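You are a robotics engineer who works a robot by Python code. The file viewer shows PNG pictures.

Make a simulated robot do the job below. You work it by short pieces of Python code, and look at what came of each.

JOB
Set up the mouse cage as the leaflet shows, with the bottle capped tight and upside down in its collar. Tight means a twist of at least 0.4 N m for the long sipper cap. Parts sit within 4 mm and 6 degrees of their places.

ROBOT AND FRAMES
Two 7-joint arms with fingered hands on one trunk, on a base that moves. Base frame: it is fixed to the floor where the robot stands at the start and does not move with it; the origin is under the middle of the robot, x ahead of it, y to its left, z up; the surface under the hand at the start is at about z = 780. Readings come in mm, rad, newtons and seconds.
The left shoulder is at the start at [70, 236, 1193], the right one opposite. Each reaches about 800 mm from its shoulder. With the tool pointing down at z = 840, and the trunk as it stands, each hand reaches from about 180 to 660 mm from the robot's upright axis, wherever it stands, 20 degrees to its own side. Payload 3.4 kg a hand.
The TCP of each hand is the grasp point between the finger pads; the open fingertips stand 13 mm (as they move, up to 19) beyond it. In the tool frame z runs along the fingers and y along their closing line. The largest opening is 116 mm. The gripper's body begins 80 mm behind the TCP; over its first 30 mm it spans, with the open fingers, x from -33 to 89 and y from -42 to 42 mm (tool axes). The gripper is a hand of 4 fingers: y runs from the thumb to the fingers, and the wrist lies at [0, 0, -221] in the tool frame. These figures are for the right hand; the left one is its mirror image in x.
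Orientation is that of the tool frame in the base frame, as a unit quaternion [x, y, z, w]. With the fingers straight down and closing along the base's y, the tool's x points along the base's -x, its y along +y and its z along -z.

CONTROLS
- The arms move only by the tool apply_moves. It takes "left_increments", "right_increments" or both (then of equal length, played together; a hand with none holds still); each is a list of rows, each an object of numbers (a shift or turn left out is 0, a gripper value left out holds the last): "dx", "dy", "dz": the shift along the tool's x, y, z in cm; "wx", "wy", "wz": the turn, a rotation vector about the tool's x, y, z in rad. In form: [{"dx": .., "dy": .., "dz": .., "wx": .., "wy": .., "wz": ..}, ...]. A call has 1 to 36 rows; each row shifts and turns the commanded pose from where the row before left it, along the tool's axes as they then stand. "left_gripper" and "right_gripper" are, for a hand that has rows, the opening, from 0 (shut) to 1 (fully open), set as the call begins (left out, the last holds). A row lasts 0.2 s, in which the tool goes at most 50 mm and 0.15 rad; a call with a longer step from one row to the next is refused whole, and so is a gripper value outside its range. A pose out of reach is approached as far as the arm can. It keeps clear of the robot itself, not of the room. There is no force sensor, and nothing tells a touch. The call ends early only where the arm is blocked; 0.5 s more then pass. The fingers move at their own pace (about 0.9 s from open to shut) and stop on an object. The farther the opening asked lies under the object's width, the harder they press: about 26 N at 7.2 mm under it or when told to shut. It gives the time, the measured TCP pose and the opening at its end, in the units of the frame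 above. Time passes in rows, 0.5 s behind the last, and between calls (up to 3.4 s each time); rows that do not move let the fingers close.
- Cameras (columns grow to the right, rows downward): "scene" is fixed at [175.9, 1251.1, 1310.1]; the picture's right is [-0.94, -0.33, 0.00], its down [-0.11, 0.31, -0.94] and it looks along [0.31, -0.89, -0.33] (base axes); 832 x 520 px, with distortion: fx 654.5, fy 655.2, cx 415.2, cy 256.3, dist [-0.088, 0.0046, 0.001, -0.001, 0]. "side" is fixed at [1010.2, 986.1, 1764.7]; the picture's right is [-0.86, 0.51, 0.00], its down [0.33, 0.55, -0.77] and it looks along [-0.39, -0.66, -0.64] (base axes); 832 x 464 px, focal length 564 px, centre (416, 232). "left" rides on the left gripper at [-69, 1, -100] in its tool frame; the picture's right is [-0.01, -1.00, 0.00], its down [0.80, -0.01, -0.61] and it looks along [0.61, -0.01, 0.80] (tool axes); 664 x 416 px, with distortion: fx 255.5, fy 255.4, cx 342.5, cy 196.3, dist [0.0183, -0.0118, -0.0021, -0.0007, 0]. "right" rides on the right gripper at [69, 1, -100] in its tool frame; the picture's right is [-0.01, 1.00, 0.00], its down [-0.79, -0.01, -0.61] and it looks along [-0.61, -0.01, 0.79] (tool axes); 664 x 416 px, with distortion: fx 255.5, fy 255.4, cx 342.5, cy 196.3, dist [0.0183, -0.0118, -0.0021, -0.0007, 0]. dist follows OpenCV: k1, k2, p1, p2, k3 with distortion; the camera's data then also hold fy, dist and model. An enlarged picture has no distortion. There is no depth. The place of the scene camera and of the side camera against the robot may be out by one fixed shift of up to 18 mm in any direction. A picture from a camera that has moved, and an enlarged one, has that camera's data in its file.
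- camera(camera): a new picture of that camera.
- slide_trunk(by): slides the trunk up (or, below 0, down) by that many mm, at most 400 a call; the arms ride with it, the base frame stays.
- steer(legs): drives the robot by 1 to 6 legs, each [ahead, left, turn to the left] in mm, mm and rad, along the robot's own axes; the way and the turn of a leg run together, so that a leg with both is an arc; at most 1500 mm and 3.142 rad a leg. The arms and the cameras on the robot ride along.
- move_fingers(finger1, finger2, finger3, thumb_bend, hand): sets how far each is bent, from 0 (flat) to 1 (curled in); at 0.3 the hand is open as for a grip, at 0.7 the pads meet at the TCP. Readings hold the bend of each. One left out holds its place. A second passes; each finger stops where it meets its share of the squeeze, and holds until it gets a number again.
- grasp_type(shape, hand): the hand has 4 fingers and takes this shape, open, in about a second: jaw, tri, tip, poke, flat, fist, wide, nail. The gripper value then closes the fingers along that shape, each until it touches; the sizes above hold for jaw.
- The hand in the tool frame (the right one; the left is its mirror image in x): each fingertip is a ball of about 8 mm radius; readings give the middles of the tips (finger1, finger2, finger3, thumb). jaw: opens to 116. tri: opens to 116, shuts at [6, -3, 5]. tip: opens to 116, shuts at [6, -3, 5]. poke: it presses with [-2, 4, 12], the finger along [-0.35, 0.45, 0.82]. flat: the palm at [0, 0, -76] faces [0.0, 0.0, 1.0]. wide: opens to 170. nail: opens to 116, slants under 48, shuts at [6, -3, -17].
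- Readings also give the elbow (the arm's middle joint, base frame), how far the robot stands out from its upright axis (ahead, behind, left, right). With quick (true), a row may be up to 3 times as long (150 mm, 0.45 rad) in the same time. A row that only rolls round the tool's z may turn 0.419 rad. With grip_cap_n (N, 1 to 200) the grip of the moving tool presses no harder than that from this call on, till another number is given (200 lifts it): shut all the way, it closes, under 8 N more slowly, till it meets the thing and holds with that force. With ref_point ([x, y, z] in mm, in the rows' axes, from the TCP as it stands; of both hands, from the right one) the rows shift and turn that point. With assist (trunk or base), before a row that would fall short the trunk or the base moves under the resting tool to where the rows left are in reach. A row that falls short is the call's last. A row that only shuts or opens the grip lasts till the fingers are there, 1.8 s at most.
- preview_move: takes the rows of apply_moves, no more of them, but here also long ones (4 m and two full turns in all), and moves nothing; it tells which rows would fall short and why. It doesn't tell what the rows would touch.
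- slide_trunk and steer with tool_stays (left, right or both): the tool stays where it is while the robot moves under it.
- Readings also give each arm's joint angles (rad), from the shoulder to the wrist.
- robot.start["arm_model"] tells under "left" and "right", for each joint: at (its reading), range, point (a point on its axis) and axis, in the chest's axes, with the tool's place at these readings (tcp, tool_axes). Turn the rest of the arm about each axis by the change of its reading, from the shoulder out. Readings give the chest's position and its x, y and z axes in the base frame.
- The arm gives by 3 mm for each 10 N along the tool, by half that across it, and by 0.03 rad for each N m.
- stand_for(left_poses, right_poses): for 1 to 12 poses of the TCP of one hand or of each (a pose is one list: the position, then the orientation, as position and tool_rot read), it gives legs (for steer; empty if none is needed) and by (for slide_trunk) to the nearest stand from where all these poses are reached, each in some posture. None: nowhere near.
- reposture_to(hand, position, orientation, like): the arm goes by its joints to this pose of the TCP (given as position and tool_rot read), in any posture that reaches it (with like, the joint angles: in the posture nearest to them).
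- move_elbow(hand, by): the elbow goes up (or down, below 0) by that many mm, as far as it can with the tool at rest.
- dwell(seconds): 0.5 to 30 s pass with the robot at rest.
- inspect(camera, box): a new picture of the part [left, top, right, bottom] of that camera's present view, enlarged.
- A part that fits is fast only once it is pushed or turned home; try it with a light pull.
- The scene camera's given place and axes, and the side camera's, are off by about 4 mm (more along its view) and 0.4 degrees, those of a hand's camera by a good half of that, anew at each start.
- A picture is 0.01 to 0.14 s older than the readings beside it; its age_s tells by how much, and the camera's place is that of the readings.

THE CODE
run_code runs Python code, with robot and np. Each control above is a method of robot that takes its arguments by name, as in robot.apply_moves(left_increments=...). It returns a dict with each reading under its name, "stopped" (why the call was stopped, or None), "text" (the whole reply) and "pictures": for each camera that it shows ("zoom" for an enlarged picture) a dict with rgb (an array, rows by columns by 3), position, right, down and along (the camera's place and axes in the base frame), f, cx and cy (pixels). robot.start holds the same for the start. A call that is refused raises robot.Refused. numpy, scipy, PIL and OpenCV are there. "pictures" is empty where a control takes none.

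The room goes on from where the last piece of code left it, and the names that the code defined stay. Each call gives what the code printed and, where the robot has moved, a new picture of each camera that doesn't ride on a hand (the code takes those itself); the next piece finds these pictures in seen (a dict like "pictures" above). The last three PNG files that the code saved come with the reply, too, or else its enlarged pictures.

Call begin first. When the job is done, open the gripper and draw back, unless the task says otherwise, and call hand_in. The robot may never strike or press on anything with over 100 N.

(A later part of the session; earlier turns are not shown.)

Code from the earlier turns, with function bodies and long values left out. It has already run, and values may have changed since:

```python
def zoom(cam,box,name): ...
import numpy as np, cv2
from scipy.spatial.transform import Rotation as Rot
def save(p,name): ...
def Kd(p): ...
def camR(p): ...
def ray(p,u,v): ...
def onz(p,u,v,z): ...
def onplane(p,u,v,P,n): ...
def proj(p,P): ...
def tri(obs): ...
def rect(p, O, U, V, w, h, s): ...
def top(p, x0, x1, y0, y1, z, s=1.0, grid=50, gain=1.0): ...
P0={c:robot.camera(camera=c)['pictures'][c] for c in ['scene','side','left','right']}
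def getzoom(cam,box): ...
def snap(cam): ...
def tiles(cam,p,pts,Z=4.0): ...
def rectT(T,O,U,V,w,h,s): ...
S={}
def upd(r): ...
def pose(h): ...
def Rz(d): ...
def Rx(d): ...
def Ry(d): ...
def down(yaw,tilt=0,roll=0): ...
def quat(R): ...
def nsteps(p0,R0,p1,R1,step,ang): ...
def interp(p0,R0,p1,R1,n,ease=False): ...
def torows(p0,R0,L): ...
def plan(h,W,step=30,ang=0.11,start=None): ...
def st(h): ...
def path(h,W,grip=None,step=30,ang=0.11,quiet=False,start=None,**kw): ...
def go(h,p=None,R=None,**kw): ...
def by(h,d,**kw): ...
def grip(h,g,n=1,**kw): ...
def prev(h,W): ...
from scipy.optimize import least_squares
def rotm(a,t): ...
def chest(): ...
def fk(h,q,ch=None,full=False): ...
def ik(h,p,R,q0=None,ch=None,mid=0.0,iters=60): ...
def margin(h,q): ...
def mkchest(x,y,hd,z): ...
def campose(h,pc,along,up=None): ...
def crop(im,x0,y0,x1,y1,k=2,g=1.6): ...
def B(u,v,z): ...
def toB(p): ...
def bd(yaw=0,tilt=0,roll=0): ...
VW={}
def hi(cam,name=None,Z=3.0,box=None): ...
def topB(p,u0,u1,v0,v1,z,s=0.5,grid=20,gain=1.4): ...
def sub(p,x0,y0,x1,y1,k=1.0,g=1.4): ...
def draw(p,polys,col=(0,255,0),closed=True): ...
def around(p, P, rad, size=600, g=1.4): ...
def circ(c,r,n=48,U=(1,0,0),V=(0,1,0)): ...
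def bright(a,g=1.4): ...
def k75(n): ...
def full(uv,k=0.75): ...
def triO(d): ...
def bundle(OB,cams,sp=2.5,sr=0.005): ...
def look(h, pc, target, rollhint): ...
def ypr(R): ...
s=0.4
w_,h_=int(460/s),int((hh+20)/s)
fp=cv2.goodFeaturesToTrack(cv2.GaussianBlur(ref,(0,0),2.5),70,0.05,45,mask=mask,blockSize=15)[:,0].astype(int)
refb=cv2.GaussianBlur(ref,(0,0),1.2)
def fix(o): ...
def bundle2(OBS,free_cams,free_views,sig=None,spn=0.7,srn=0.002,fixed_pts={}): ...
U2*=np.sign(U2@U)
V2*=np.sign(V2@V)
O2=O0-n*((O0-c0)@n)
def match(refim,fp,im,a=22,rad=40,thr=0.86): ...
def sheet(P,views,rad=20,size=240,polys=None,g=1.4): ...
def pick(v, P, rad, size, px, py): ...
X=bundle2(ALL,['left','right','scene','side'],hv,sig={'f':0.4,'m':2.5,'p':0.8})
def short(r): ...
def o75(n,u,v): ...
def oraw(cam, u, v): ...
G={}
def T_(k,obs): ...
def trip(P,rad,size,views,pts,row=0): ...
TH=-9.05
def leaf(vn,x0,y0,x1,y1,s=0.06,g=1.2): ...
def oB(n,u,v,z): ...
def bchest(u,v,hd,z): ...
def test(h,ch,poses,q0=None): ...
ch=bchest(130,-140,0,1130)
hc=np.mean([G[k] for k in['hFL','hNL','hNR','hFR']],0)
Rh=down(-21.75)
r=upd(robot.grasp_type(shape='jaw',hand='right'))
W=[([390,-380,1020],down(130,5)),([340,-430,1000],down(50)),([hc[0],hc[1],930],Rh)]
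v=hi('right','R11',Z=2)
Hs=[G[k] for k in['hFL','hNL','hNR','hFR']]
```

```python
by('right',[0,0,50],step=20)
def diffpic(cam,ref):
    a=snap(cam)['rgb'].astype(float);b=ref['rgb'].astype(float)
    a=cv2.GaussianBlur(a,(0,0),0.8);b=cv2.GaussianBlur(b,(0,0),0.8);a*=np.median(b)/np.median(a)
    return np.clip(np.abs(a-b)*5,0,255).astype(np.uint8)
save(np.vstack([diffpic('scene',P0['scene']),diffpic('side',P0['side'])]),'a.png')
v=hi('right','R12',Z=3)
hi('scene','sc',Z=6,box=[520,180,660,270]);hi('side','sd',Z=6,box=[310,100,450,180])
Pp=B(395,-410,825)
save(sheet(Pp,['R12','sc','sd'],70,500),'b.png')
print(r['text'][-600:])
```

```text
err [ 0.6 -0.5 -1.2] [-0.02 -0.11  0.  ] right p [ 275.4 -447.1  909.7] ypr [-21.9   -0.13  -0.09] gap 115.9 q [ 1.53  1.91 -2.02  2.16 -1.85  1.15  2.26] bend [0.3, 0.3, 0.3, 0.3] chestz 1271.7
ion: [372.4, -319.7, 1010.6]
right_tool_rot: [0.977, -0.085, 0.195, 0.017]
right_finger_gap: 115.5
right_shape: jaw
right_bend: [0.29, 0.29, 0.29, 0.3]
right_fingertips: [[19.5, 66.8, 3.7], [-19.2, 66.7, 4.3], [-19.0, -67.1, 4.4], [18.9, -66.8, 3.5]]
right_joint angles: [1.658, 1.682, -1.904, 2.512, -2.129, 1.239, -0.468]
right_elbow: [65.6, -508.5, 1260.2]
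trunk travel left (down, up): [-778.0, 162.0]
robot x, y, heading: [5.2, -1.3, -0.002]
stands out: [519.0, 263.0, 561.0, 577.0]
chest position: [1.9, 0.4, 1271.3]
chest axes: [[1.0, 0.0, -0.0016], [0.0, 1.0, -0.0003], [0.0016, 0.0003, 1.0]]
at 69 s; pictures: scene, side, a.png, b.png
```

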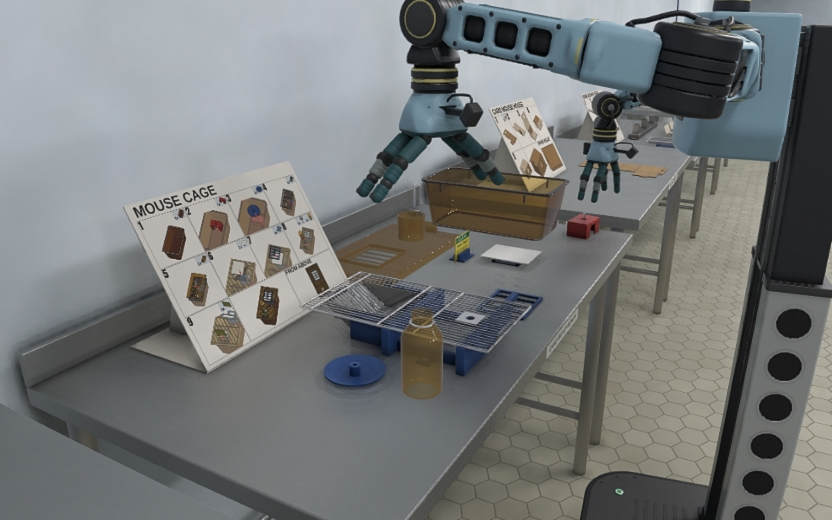

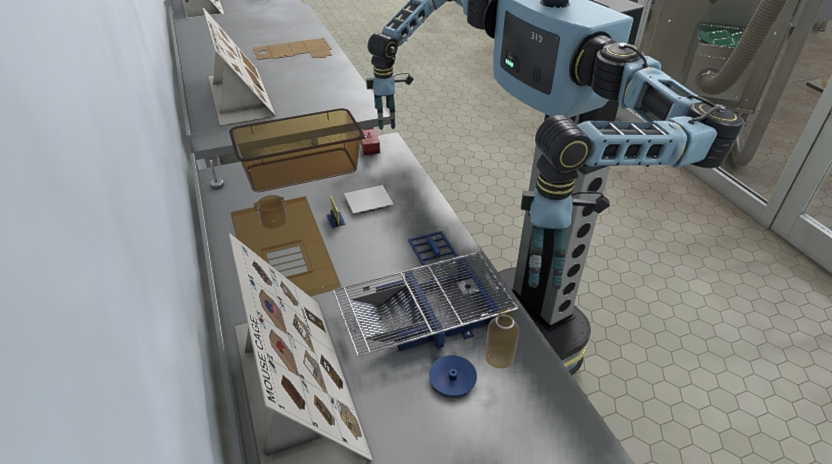

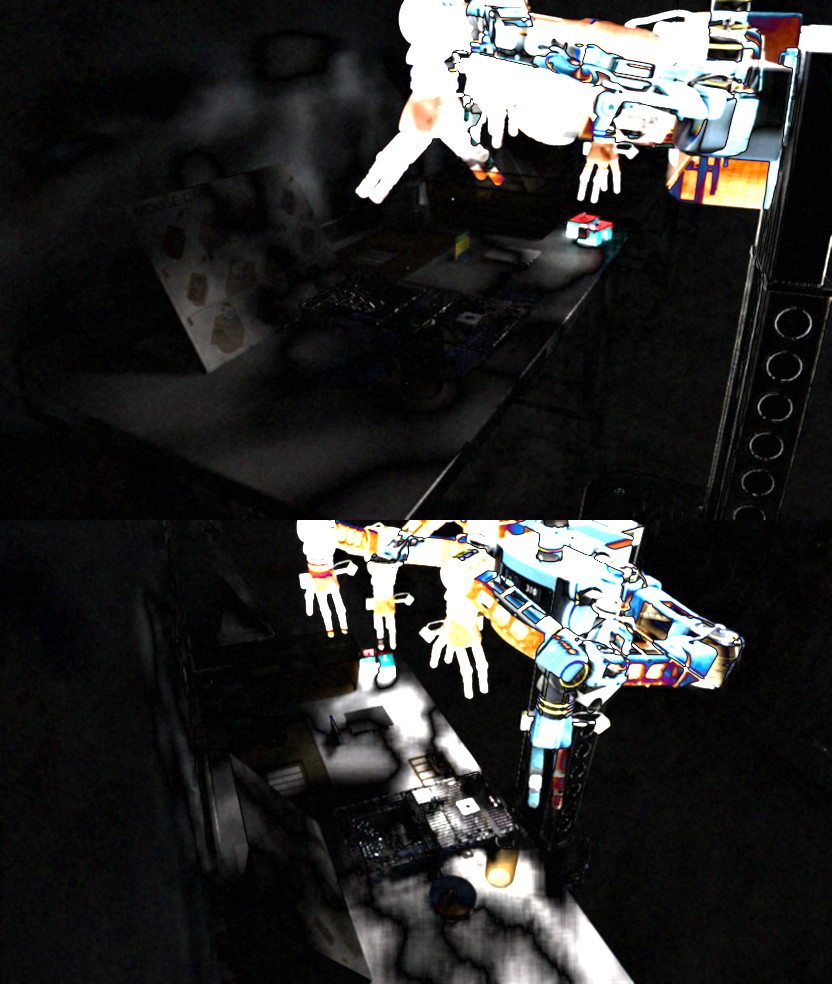

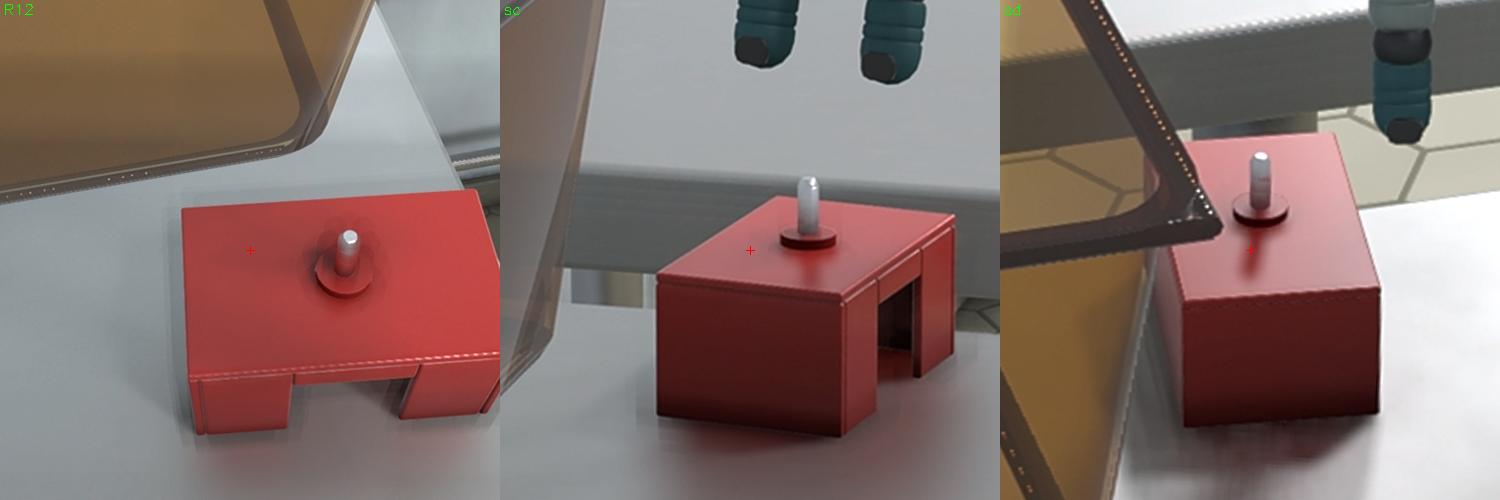

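```python
vs=['R12','sc','sd']
for k,pts in dict(hFL=[(182,209),(658,272),None],hNL=[(189,376),(842,293),(1380,287)],hNR=[None,(956,213),(1336,132)],hFR=[(477,190),(778,196),None],pin=[(350,237),(810,180),(1262,156)],bNL=[(196,434),(840,436),(1379,412)]).items():
    G[k],e=trip(Pp,70,500,vs,pts);print(k,toB(G[k]),e)
hc=np.mean([G[k] for k in['hFL','hNL','hNR','hFR']],0);hc[:2]=(hc[:2]+G['pin'][:2])/2
d=(G['hFL']-G['hFR'])+(G['hNL']-G['hNR']);d2=(G['hFL']-G['hNL'])+(G['hFR']-G['hNR'])
ya=np.degrees(np.arctan2(-d[0],d[1]));yb=np.degrees(np.arctan2(d2[1],d2[0]));print(toB(hc),ya,yb,np.linalg.norm(d)/2,np.linalg.norm(d2)/2)
hyaw=0.7*ya+0.3*yb
Rh=down(hyaw,-8)
pg=np.array([hc[0],hc[1],811])-Rh[:,2]*0+np.array([-0.8,0.3,0])
go('right',pg-Rh[:,2]*50,Rh,step=20)
v=hi('right','R11',Z=2)
Hs=[G[k] for k in['hFL','hNL','hNR','hFR']]
save(draw(sub(v,0,0,1328,700,1.0,1.2),[Hs,[G['pin']]]),'a.png')
zoom('scene',[520,130,660,250],'b.png')
```

```text
hFL [ 417.04 -394.2   821.07] [0.52 0.52]
hNL [ 363.28 -386.83  820.96] [0.52 0.33 0.66]
hNR [ 350.37 -474.73  821.28] [0.35 0.35]
hFR [ 404.49 -482.44  820.77] [0.47 0.47]
pin [ 383.91 -434.53  839.71] [0.51 0.2  0.63]
bNL [ 363.43 -386.34  780.08] [0.47 0.15 0.59]
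[ 383.85 -434.54  821.02] -17.275477874640238 -17.005840381210717 88.98339713591513 54.45760051799509
err [ 0.02  1.15 -0.41] [ 0.29 -0.05 -0.2 ] right p [ 303.3 -486.   860.1] ypr [-17.43  -7.96   0.29] gap 115.9 q [ 1.48  1.81 -2.14  1.97 -1.93  0.84  2.16] bend [0.3, 0.3, 0.3, 0.3] chestz 1271.7
at 71 s; pictures: scene, side, a.png, b.png
```

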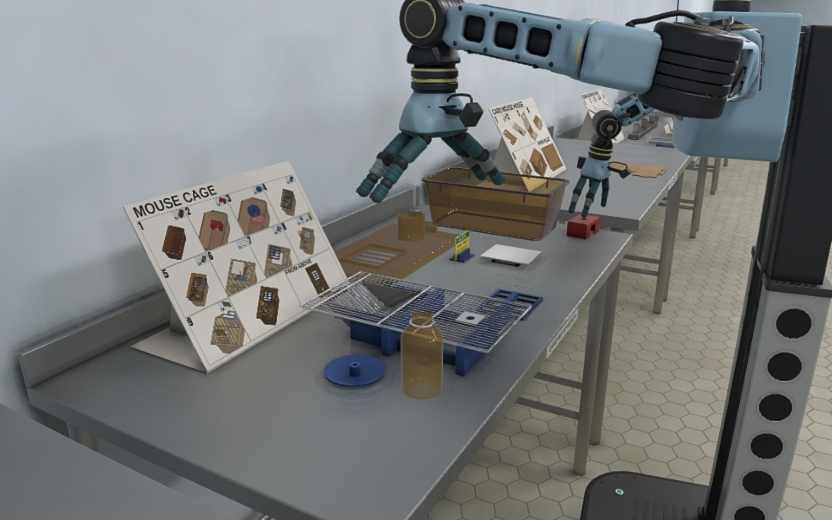

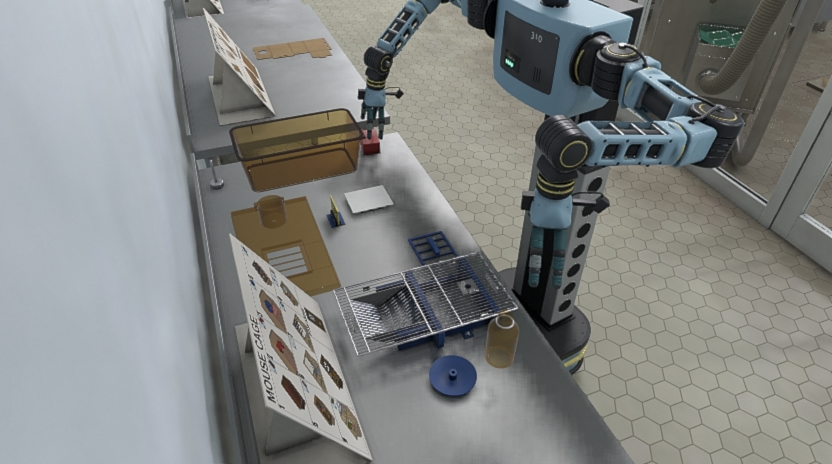

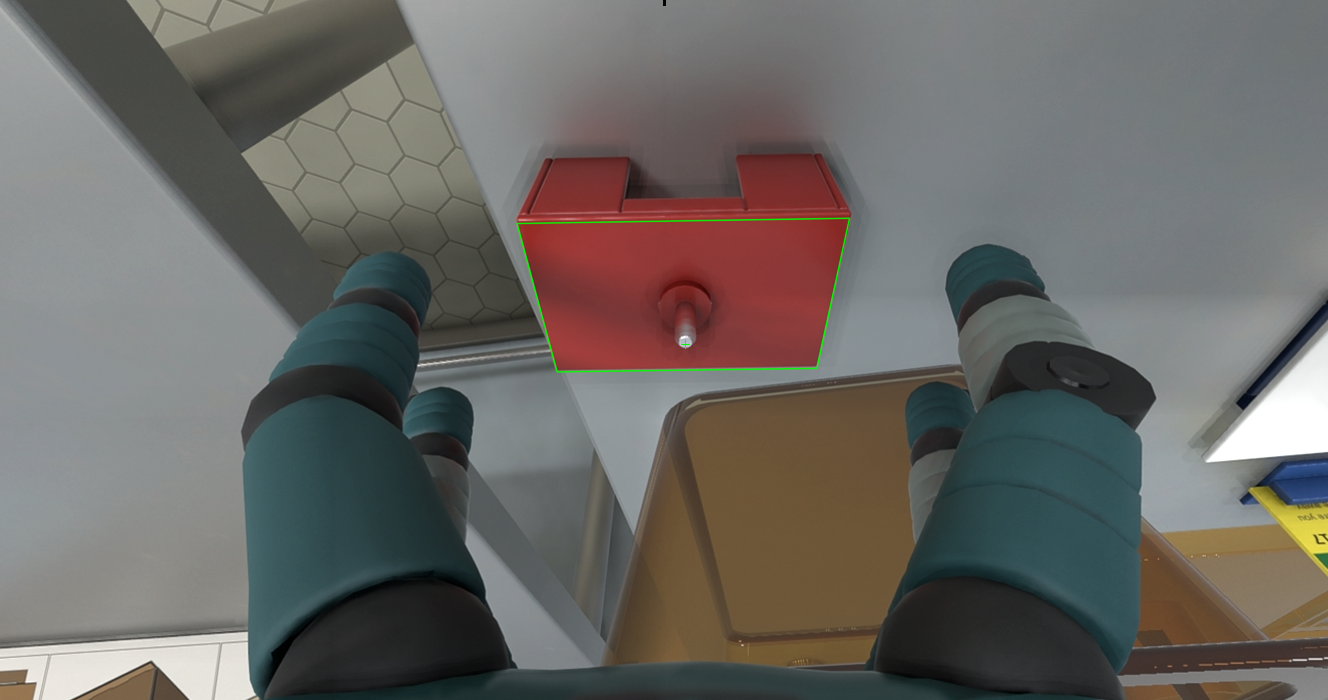

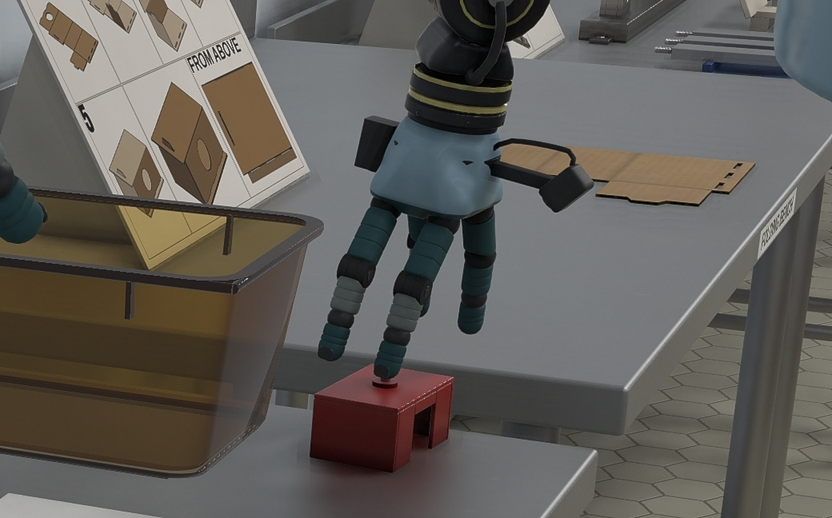

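```python
go('right',pg,Rh,step=12)
grip('right',0,grip_cap_n=18)
print(S['right_fingertips'])
v=hi('right','R13',Z=2)
a=draw(sub(v,0,0,1328,700,1.0,1.2),[Hs,[G['pin']]]);save(a,'a.png')
pG,RG=pose('right')
by('right',[-6,0,30],step=10)
p1,R1=pose('right')
v=hi('right','R14',Z=2)
def carry(P,p0,R0,p1,R1): return (np.array(P)-p0)@R0@R1.T+p1
save(draw(sub(v,0,0,1328,700,1.0,1.2),[carry(Hs,pG,RG,p1,R1),carry([G['pin']],pG,RG,p1,R1)]),'b.png')
```

```text
err [-0.62 -0.49  0.9 ] [ 0.29 -0.05 -0.2 ] right p [ 309.3 -489.7  811.9] ypr [-17.43  -7.96   0.29] gap 115.9 q [ 1.41  1.64 -2.24  1.82 -1.94  0.65  2.24] bend [0.3, 0.3, 0.3, 0.3] chestz 1272.6
right p [ 309.1 -489.9  811.7] ypr [-17.43  -7.98   0.18] gap 84.0 q [ 1.41  1.64 -2.24  1.82 -1.94  0.65  2.24] bend [0.4, 0.4, 0.42, 0.42] chestz 1272.6
[[18.0, 51.1, 5.7], [-19.0, 50.6, 4.7], [-19.5, -48.3, 4.5], [18.7, -48.6, 5.8]]
err [0.5 0.  0.9] [0. 0. 0.] right p [ 303.6 -489.9  842.6] ypr [-17.43  -7.98   0.18] gap 83.9 q [ 1.43  1.76 -2.15  1.92 -1.93  0.77  2.19] bend [0.4, 0.4, 0.42, 0.42] chestz 1272.6
at 76 s; pictures: scene, side, a.png, b.png
```

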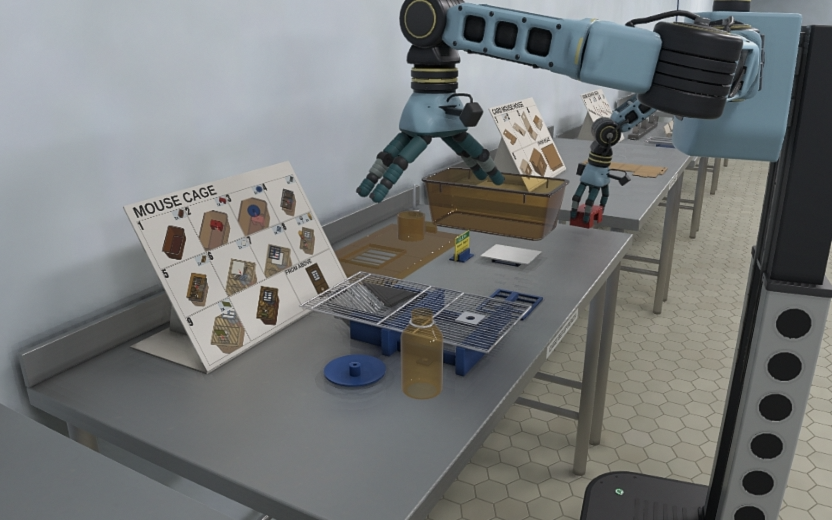

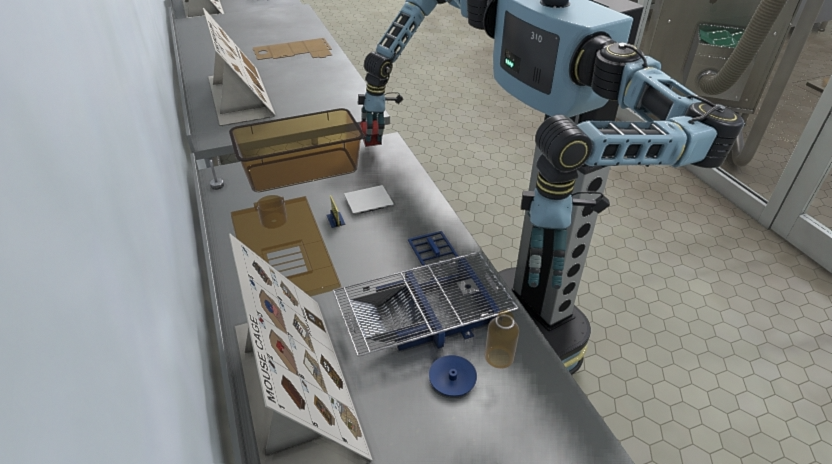

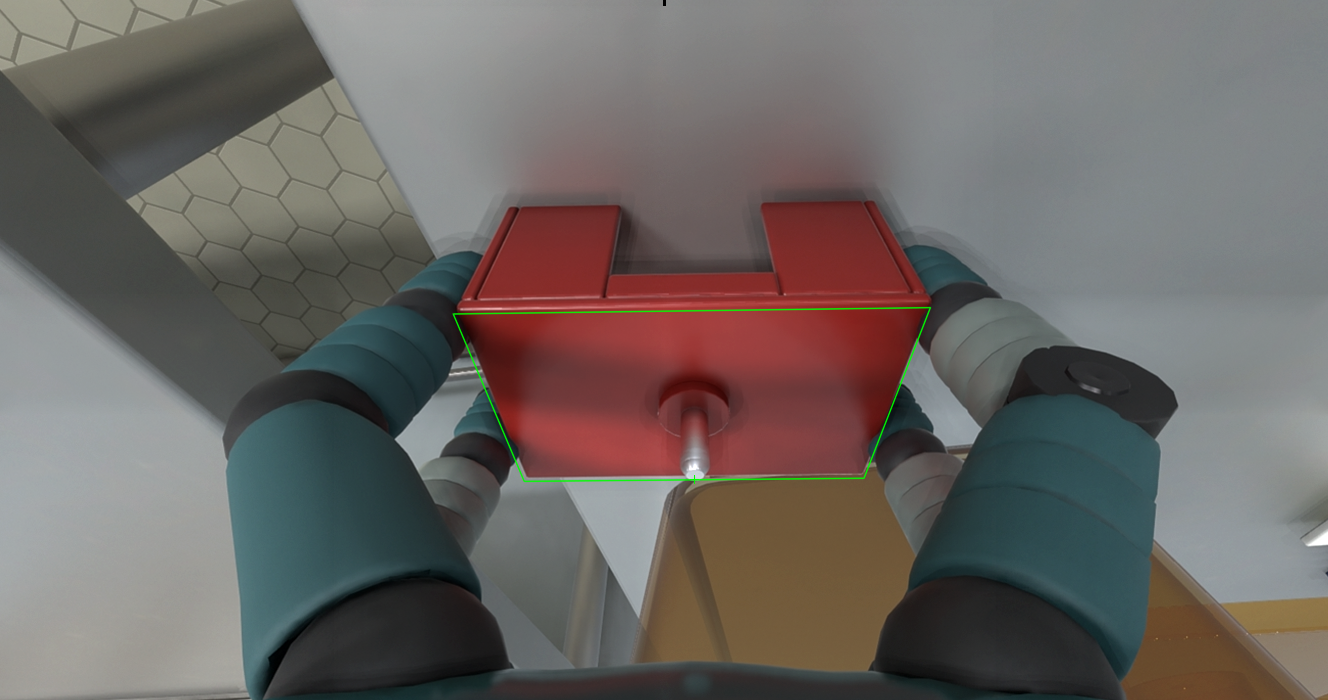

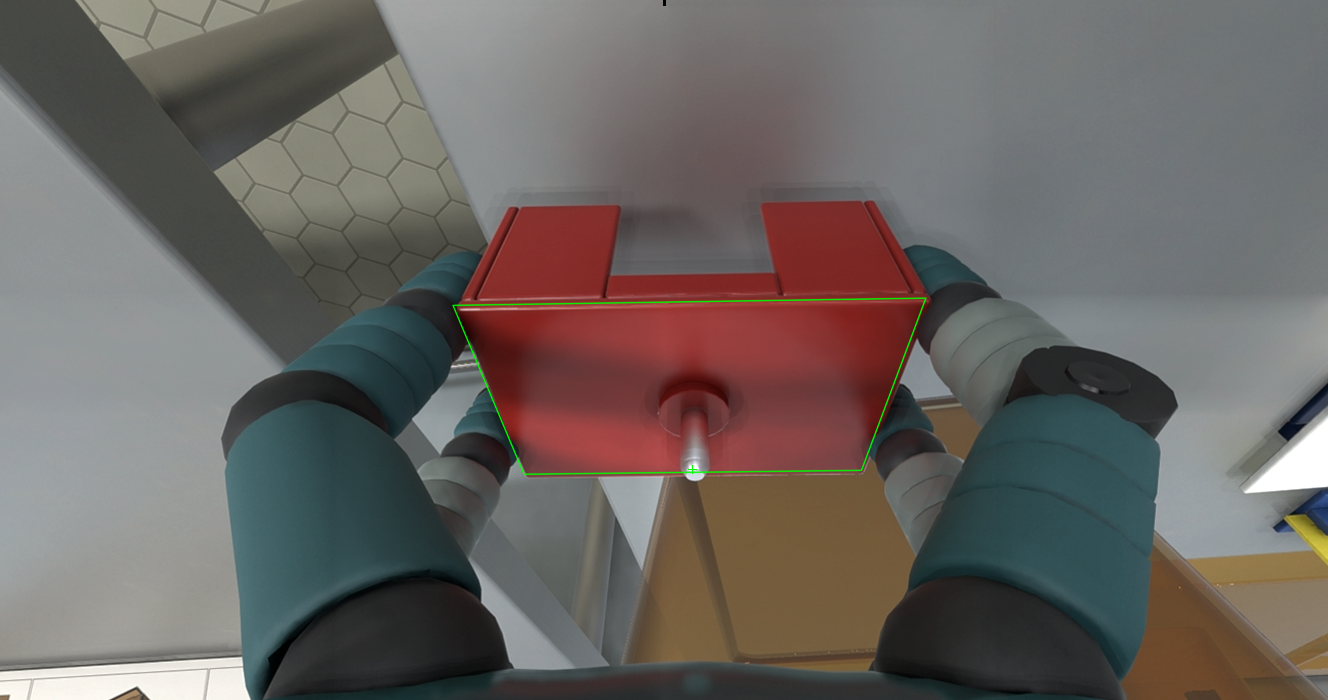

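```python
# house in the tool frame
HT=(np.array(Hs+[G['pin']])-pG)@RG
hRel=RG.T@Rz(hyaw); hOff=RG.T@(np.array([hc[0],hc[1],780.])-pG)
path('right',[(B(372,-434,900),None),(B(390,-434,1010),None)],step=20)
def drive(u,v,hd=0,**kw):
    c,C=chest();h0=np.arctan2(C[1,0],C[0,0]);x,y,h1=S['robot x, y, heading']
    T=B(u,v,0)[:2];h=np.radians(TH+hd);dh=h-h1
    d=(Rz(np.degrees(h1)).T@np.r_[T-np.array([x,y]),0])[:2]
    legs=[]
    if abs(dh)>0.004:
        legs.append([0,0,float(dh)]);d=(Rz(np.degrees(h)).T@np.r_[T-np.array([x,y]),0])[:2]
    legs.append([float(d[0]),float(d[1]),0])
    r=upd(robot.steer(legs=legs,**kw));short(r)
    x,y,h1=S['robot x, y, heading'];print('robot at',toB([x,y,0])[:2],np.degrees(h1)-TH,'chest',toB(S['chest position']))
    for h_ in('left','right'):print(h_,toB(pose(h_)[0]),ypr(pose(h_)[1])-[TH,0,0])
    return r
drive(110,-150)
```

```text
err [-0.58  1.84 -1.  ] [0. 0. 0.] right p [ 316.3 -488.1 1009. ] ypr [-17.43  -7.98   0.18] gap 83.9 q [ 1.5   1.99 -1.66  2.14 -1.69  1.3   2.04] bend [0.4, 0.4, 0.42, 0.42] chestz 1272.6
robot at [ 103.51 -148.26] 0.5702246320638178 chest [ 106.03 -148.17 1271.5 ]
left [ 535.59  312.64 1101.5 ] [141.77  -0.24  -0.27]
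right [ 422.99 -637.2  1009.8 ] [-17.1   -7.97  -0.38]
at 81 s; pictures: scene, side
```

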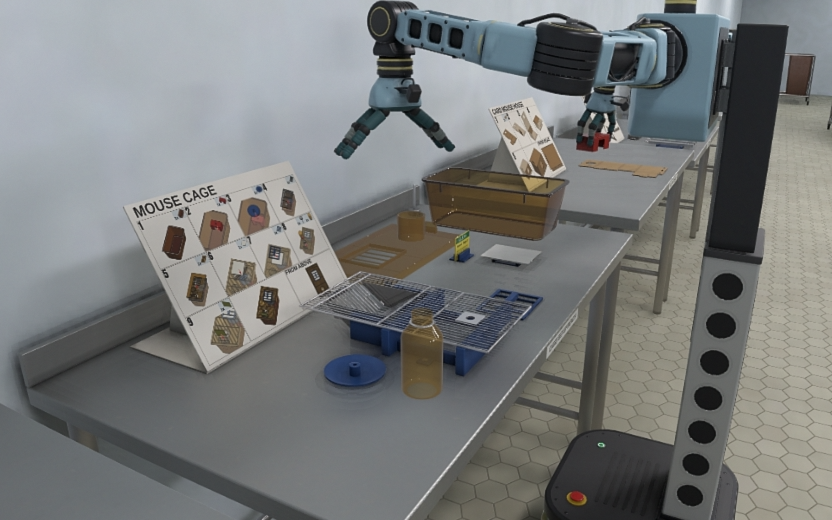

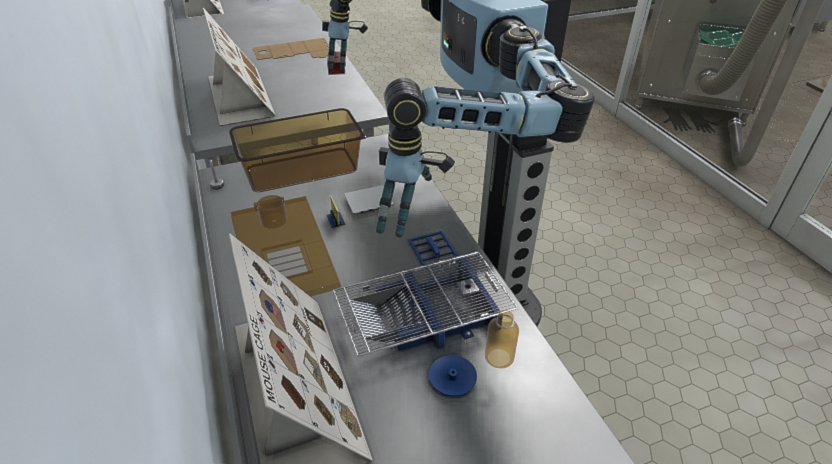

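```python
LP={i:X['f%d'%i] for i in range(len(fp)) if 'f%d'%i in X}
def locate(v):
    im=cv2.GaussianBlur(cv2.cvtColor(rect(v,O2,U2,V2,w_,h_,s),cv2.COLOR_RGB2GRAY),(0,0),0.8)
    g=match(refb,fp,im,rad=60,thr=0.85)
    H,inl=cv2.findHomography(g[:,1:3],g[:,3:5],cv2.RANSAC,1.2);g=g[inl[:,0]>0];g=np.array([x for x in g if int(x[0]) in LP])
    P=np.array([LP[int(i)] for i in g[:,0]]);uv=proj(v,O2+np.outer(g[:,3]*s,U2)+np.outer(g[:,4]*s,V2))
    def cam(x):
        w=dict(v);R=Rot.from_rotvec(x[3:]*.002).as_matrix()@camR(v);w['right'],w['down'],w['along']=R.T;w['position']=v['position']+x[:3];return w
    sol=least_squares(lambda x:(proj(cam(x),P)-uv).ravel(),np.zeros(6))
    print('n',len(g),'shift(B)',toB(sol.x[:3]),'rot',np.degrees(toB(sol.x[3:])*.002),'rms',np.sqrt(np.mean(sol.fun**2)))
    return cam(sol.x)
go('left',B(600,300,1040),bd(170,15))
v=hi('left','L10');locate(v)
Rp=Rz(TH)@hRel.T
path('right',[(B(520,-400,1010),Rp),(B(690,-384,985),Rp)],step=25)
v=hi('right','R15');save(sub(v,0,0,1992,1060,0.75,1.2),'a.png')
save(np.hstack([topB(VW[n],540,830,-520,-260,782,0.4,10) for n in ['R8','R15']]),'b.png')
```

```text
err [-0.52  0.71  0.8 ] [-0.11  0.11 -0.24] left p [ 639.2  202.6 1040.8] ypr [160.75  14.94   0.15] gap 169.2 q [ 1.35  1.42 -1.38  1.67 -1.62  1.29  1.63] bend [0.0, 0.0, 0.0, 0.0] chestz 1271.5
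n 57 shift(B) [ 0.33 -0.47  0.42] rot [-0.06 -0.13 -0.03] rms 0.14856440052831346
err [-0.31  0.65 -2.  ] [ 0.15  0.15 -0.15] right p [ 620.7 -487.1  983. ] ypr [-9.45 -7.8   0.3 ] gap 83.8 q [ 1.46  0.72 -1.6   1.36 -1.72  1.34  2.23] bend [0.4, 0.4, 0.42, 0.42] chestz 1271.8
at 87 s; pictures: scene, side, a.png, b.png
```

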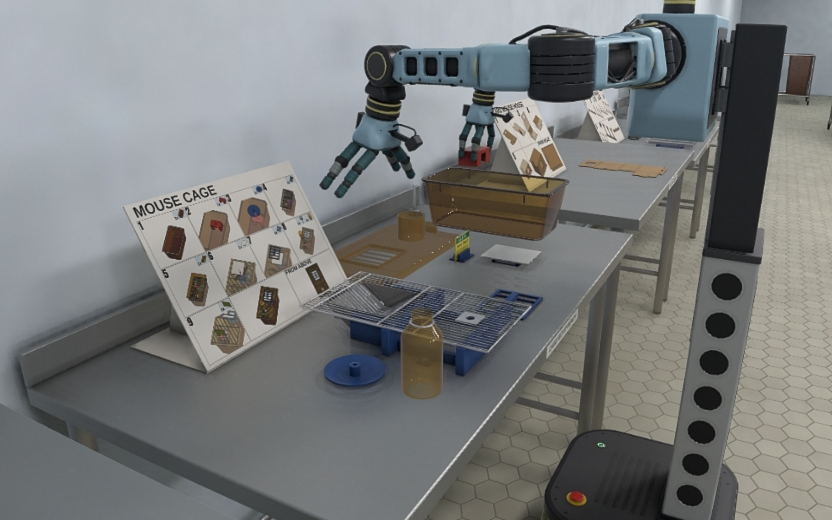

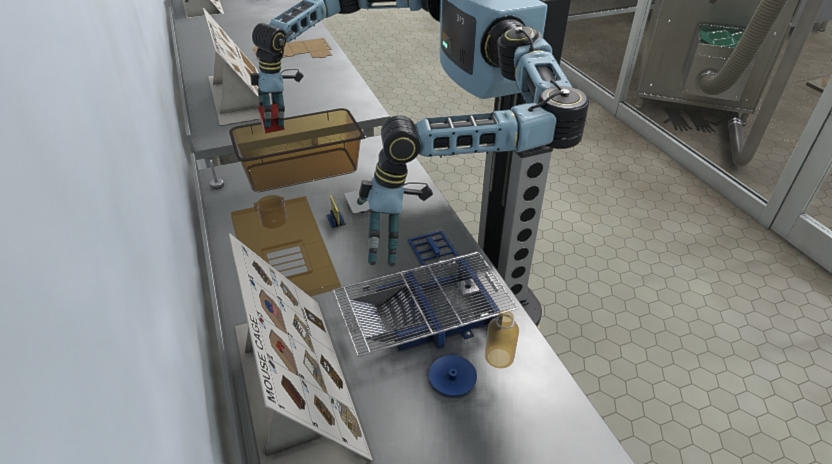

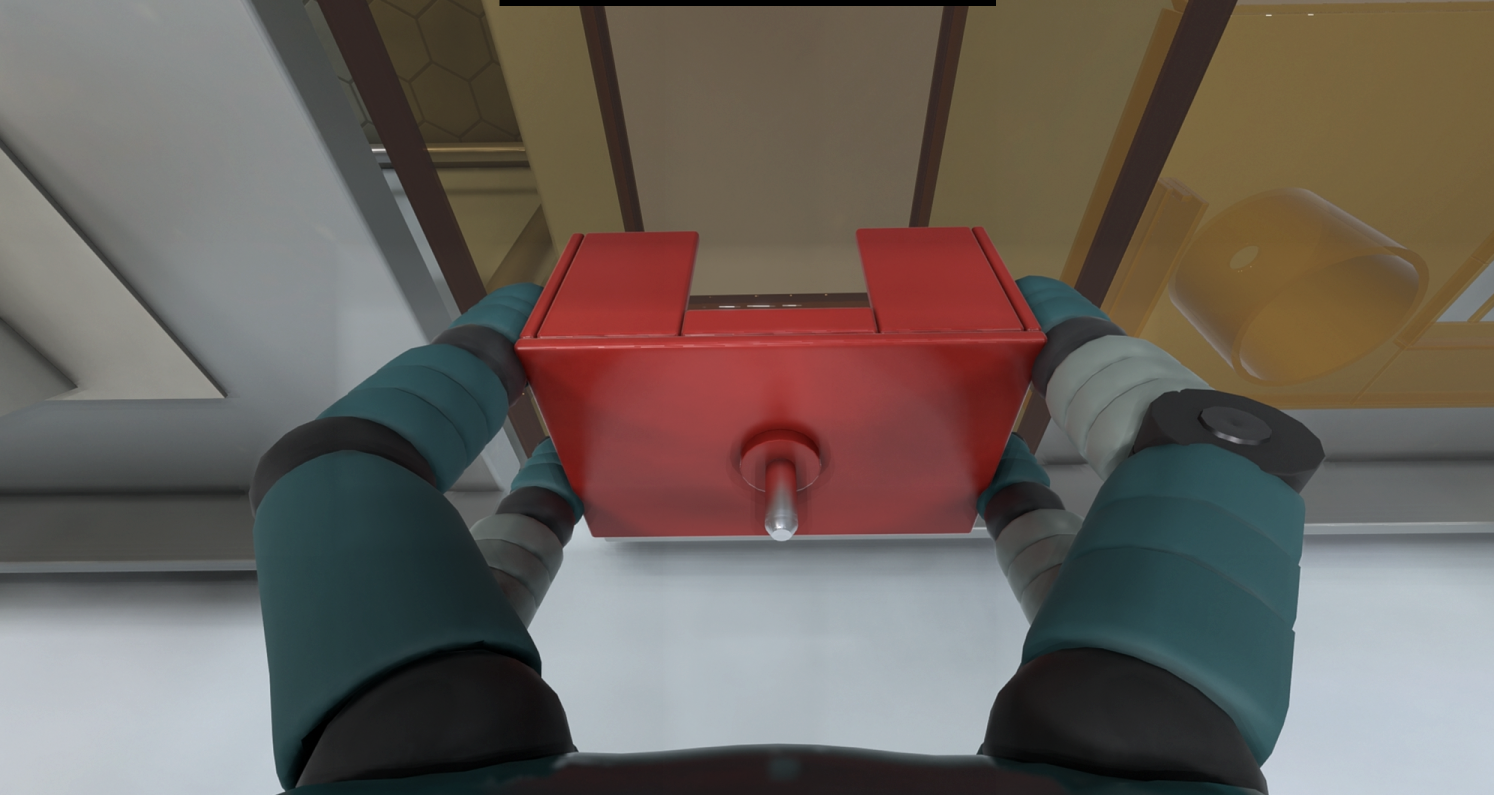

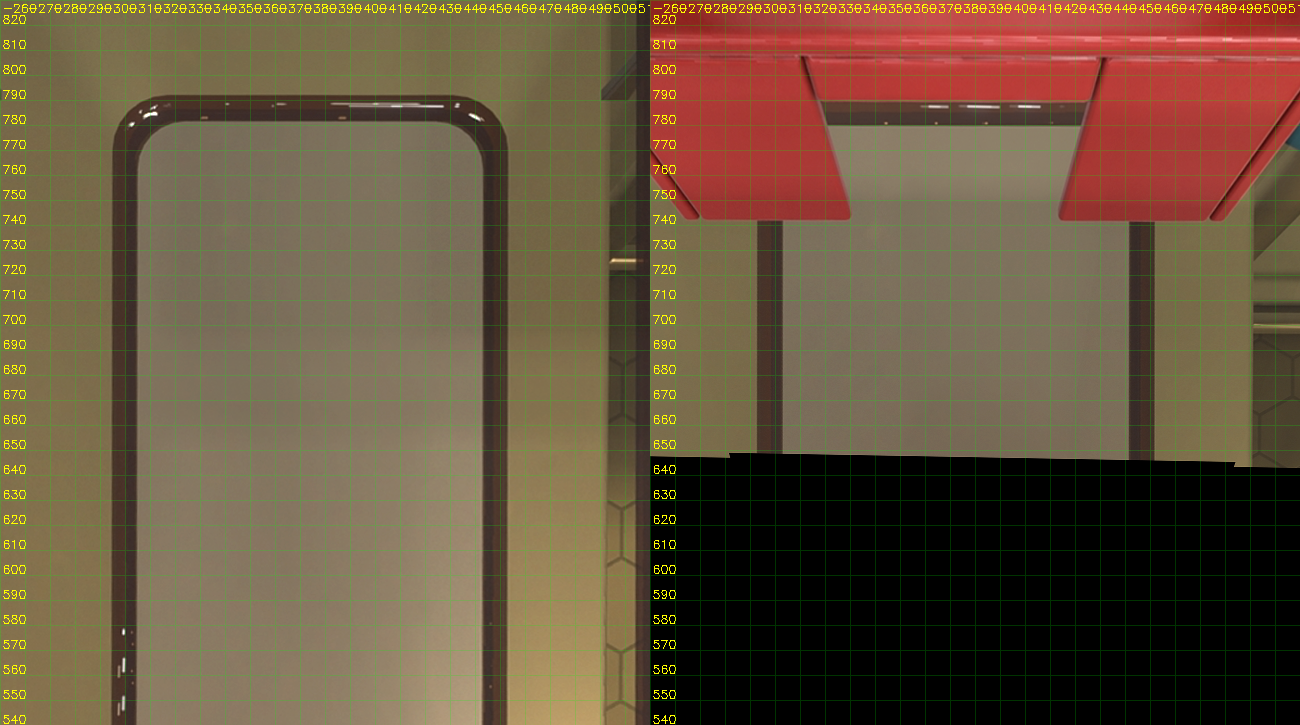

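```python
TUB=B(626.2,-383.3,0)
tgt=TUB+B(85,0,783)
pp=tgt-Rp@hOff;print(toB(pp))
path('right',[(pp+[0,0,130],Rp),(pp+[0,0,8],Rp)],step=18)
def settle(h,p,R,n=2,tol=0.7):
    for i in range(n):
        pm,Rm=pose(h)
        if np.linalg.norm(pm-p)<tol and np.linalg.norm(Rot.from_matrix(Rm@R.T).as_rotvec())<0.004: break
        go(h,p,R,quiet=True)
    pm,Rm=pose(h); print('settled',pm-p,np.degrees(Rot.from_matrix(Rm@R.T).as_rotvec()))
v=hi('right','R16');save(sub(v,0,0,1992,1060,0.6,1.2),'a.png')
hi('scene','sc',Z=6,box=[400,140,590,260]);hi('side','sd',Z=6,box=[215,90,375,200])
p1,R1=pose('right');Hn=HT@R1.T+p1
save(sheet(tgt+[0,0,40],['sc','sd'],100,700,polys=[Hn[:4],Hn[4:],Hn[:4]-[0,0,41]]),'b.png')
```

```text
[ 709.77 -384.15  814.7 ]
err [1.3  1.12 1.6 ] [-0.35 -0.26 -0.07] right p [ 641.8 -489.9  824.3] ypr [-9.31 -8.3  -0.13] gap 84.0 q [ 1.18  0.45 -1.64  0.85 -1.76  1.03  2.05] bend [0.4, 0.4, 0.42, 0.42] chestz 1271.8
at 90 s; pictures: scene, side, a.png, b.png
```

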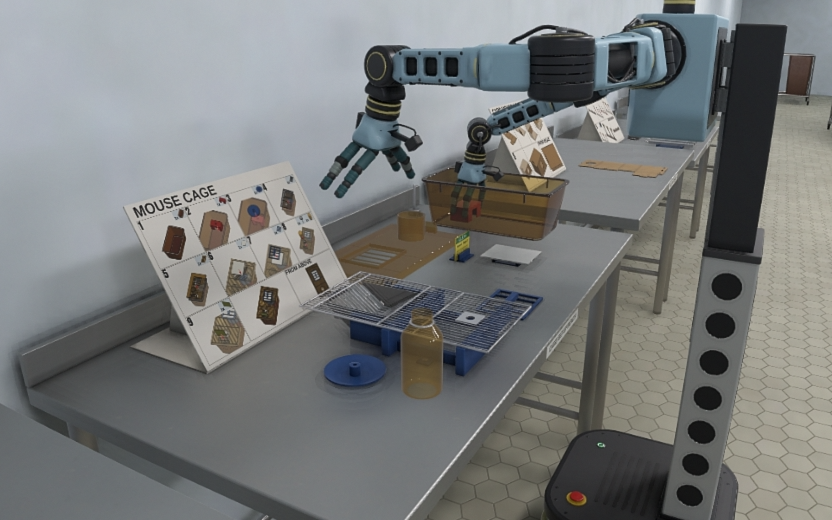

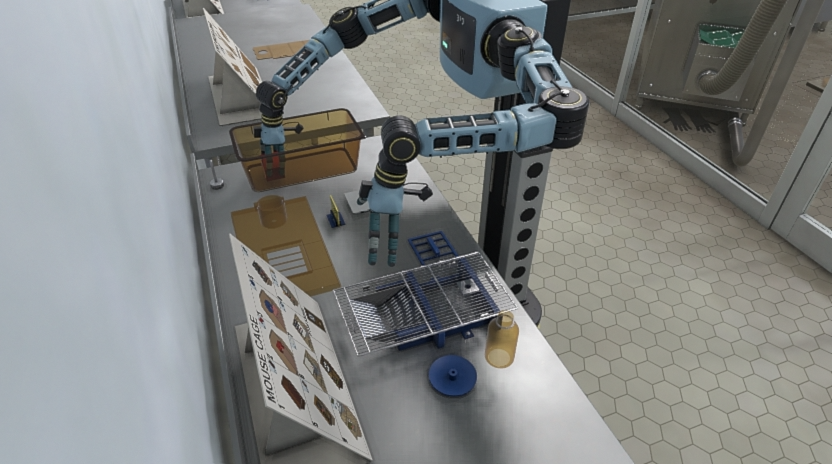

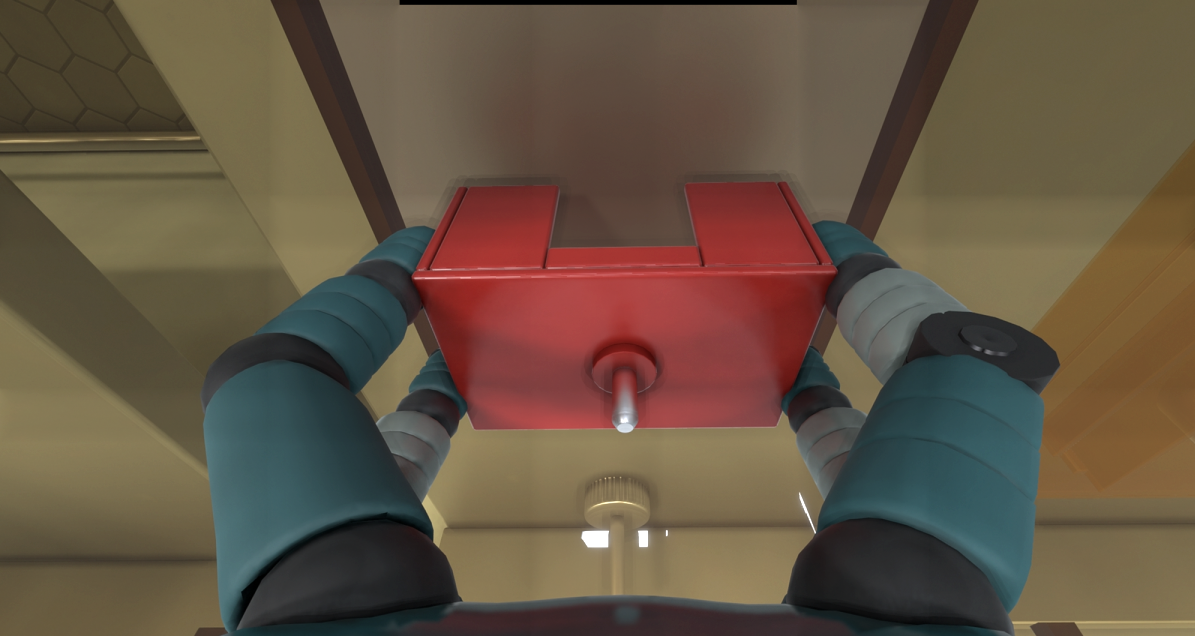

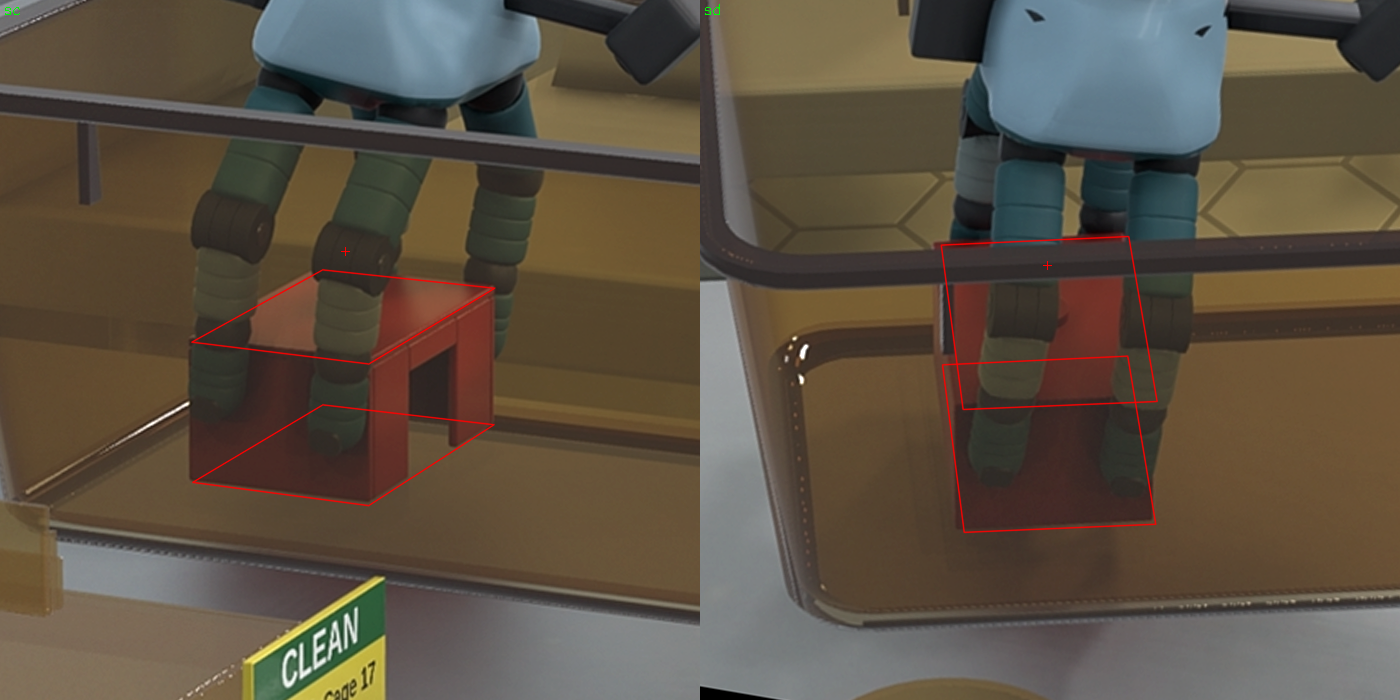

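```python
open('lib7.py','w').write('''
CMD={}
def blend(h,p,R,k):
    pm,Rm=pose(h);w=Rot.from_matrix(Rm@R.T).as_rotvec()
    CMD[h]=(p+k*(pm-p),Rot.from_rotvec(w*k).as_matrix()@R)
def path(h,W,grip=None,step=30,ang=0.11,quiet=False,k=None,pause=0,**kw):
    s0=CMD.get(h) or pose(h)
    rows,(p,R)=plan(h,W,step,ang,s0);rows+=[dict(dx=0)]*pause
    bad=False
    for i in range(0,len(rows),36):
        a={h+'_increments':rows[i:i+36]}
        if grip is not None: a[h+'_gripper']=float(grip)
        r=upd(robot.apply_moves(**a,**kw)); short(r)
        if r.get('stopped') or 'out of reach' in r['text'] or 'blocked' in r['text']: bad=True;break
    pm,Rm=pose(h)
    if k is None: k=0.3 if np.linalg.norm(p-s0[0])<60 else 0.5
    blend(h,p,R,1.0 if bad else k);S['bad']=bad
    if not quiet:
        print(h,'B',toB(pm),'errB',toB(pm-p),'rot',toB(np.degrees(Rot.from_matrix(Rm@R.T).as_rotvec())),'gap',S[h+'_finger_gap'],'q',np.array(S[h+'_joint angles']),'cz',S['chest position'][2])
    return r
def cmd(h): return CMD.get(h) or pose(h)
def by(h,d,**kw): return go(h,cmd(h)[0]+np.array(d,float),None,**kw)
def byB(h,d,**kw): return by(h,B(*d),**kw)
_drive=drive
def drive(*a,**k):
    CMD.clear();return _drive(*a,**k)
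def trunk(d,**kw):
    CMD.clear();r=upd(robot.slide_trunk(by=d,**kw));short(r);print('chest',S['chest position'])
def shape(h,s):
    r=upd(robot.grasp_type(shape=s,hand=h));short(r)
''')
exec(open('lib7.py').read())
CMD['right']=(pp+[0,0,8]+np.array([1.3,1.1,1.6])*0.6,pose('right')[1])
for dz in (4,2,0.5,-1):
    go('right',pp+[0,0,dz],Rp,step=4,k=0.0)
    hi('scene','sc%g'%dz,Z=6,box=[400,150,538,236])
save(sheet(tgt+[0,0,10],['sc4','sc2','sc0.5','sc-1'],55,440,polys=[]),'a.png')
```

```text
right B [ 710.87 -382.85  819.5 ] errB [1.1  1.31 0.8 ] rot [ 0.24  0.07 -0.03] gap 84.0 q [ 1.16  0.44 -1.63  0.82 -1.75  1.02  2.03] cz 1271.8
right B [ 710.5  -384.33  817.  ] errB [ 0.73 -0.17  0.3 ] rot [ 0.24  0.07 -0.03] gap 84.0 q [ 1.16  0.44 -1.63  0.82 -1.75  1.02  2.02] cz 1271.8
right B [ 710.46 -384.74  815.5 ] errB [ 0.7  -0.58  0.3 ] rot [ 0.24  0.07 -0.03] gap 84.0 q [ 1.16  0.43 -1.63  0.81 -1.75  1.01  2.02] cz 1271.8
right B [ 709.74 -384.04  815.  ] errB [-0.02  0.11  1.3 ] rot [ 0.14 -0.17 -0.04] gap 84.0 q [ 1.16  0.43 -1.63  0.8  -1.75  1.01  2.02] cz 1271.9
at 92 s; pictures: scene, side, a.png
```

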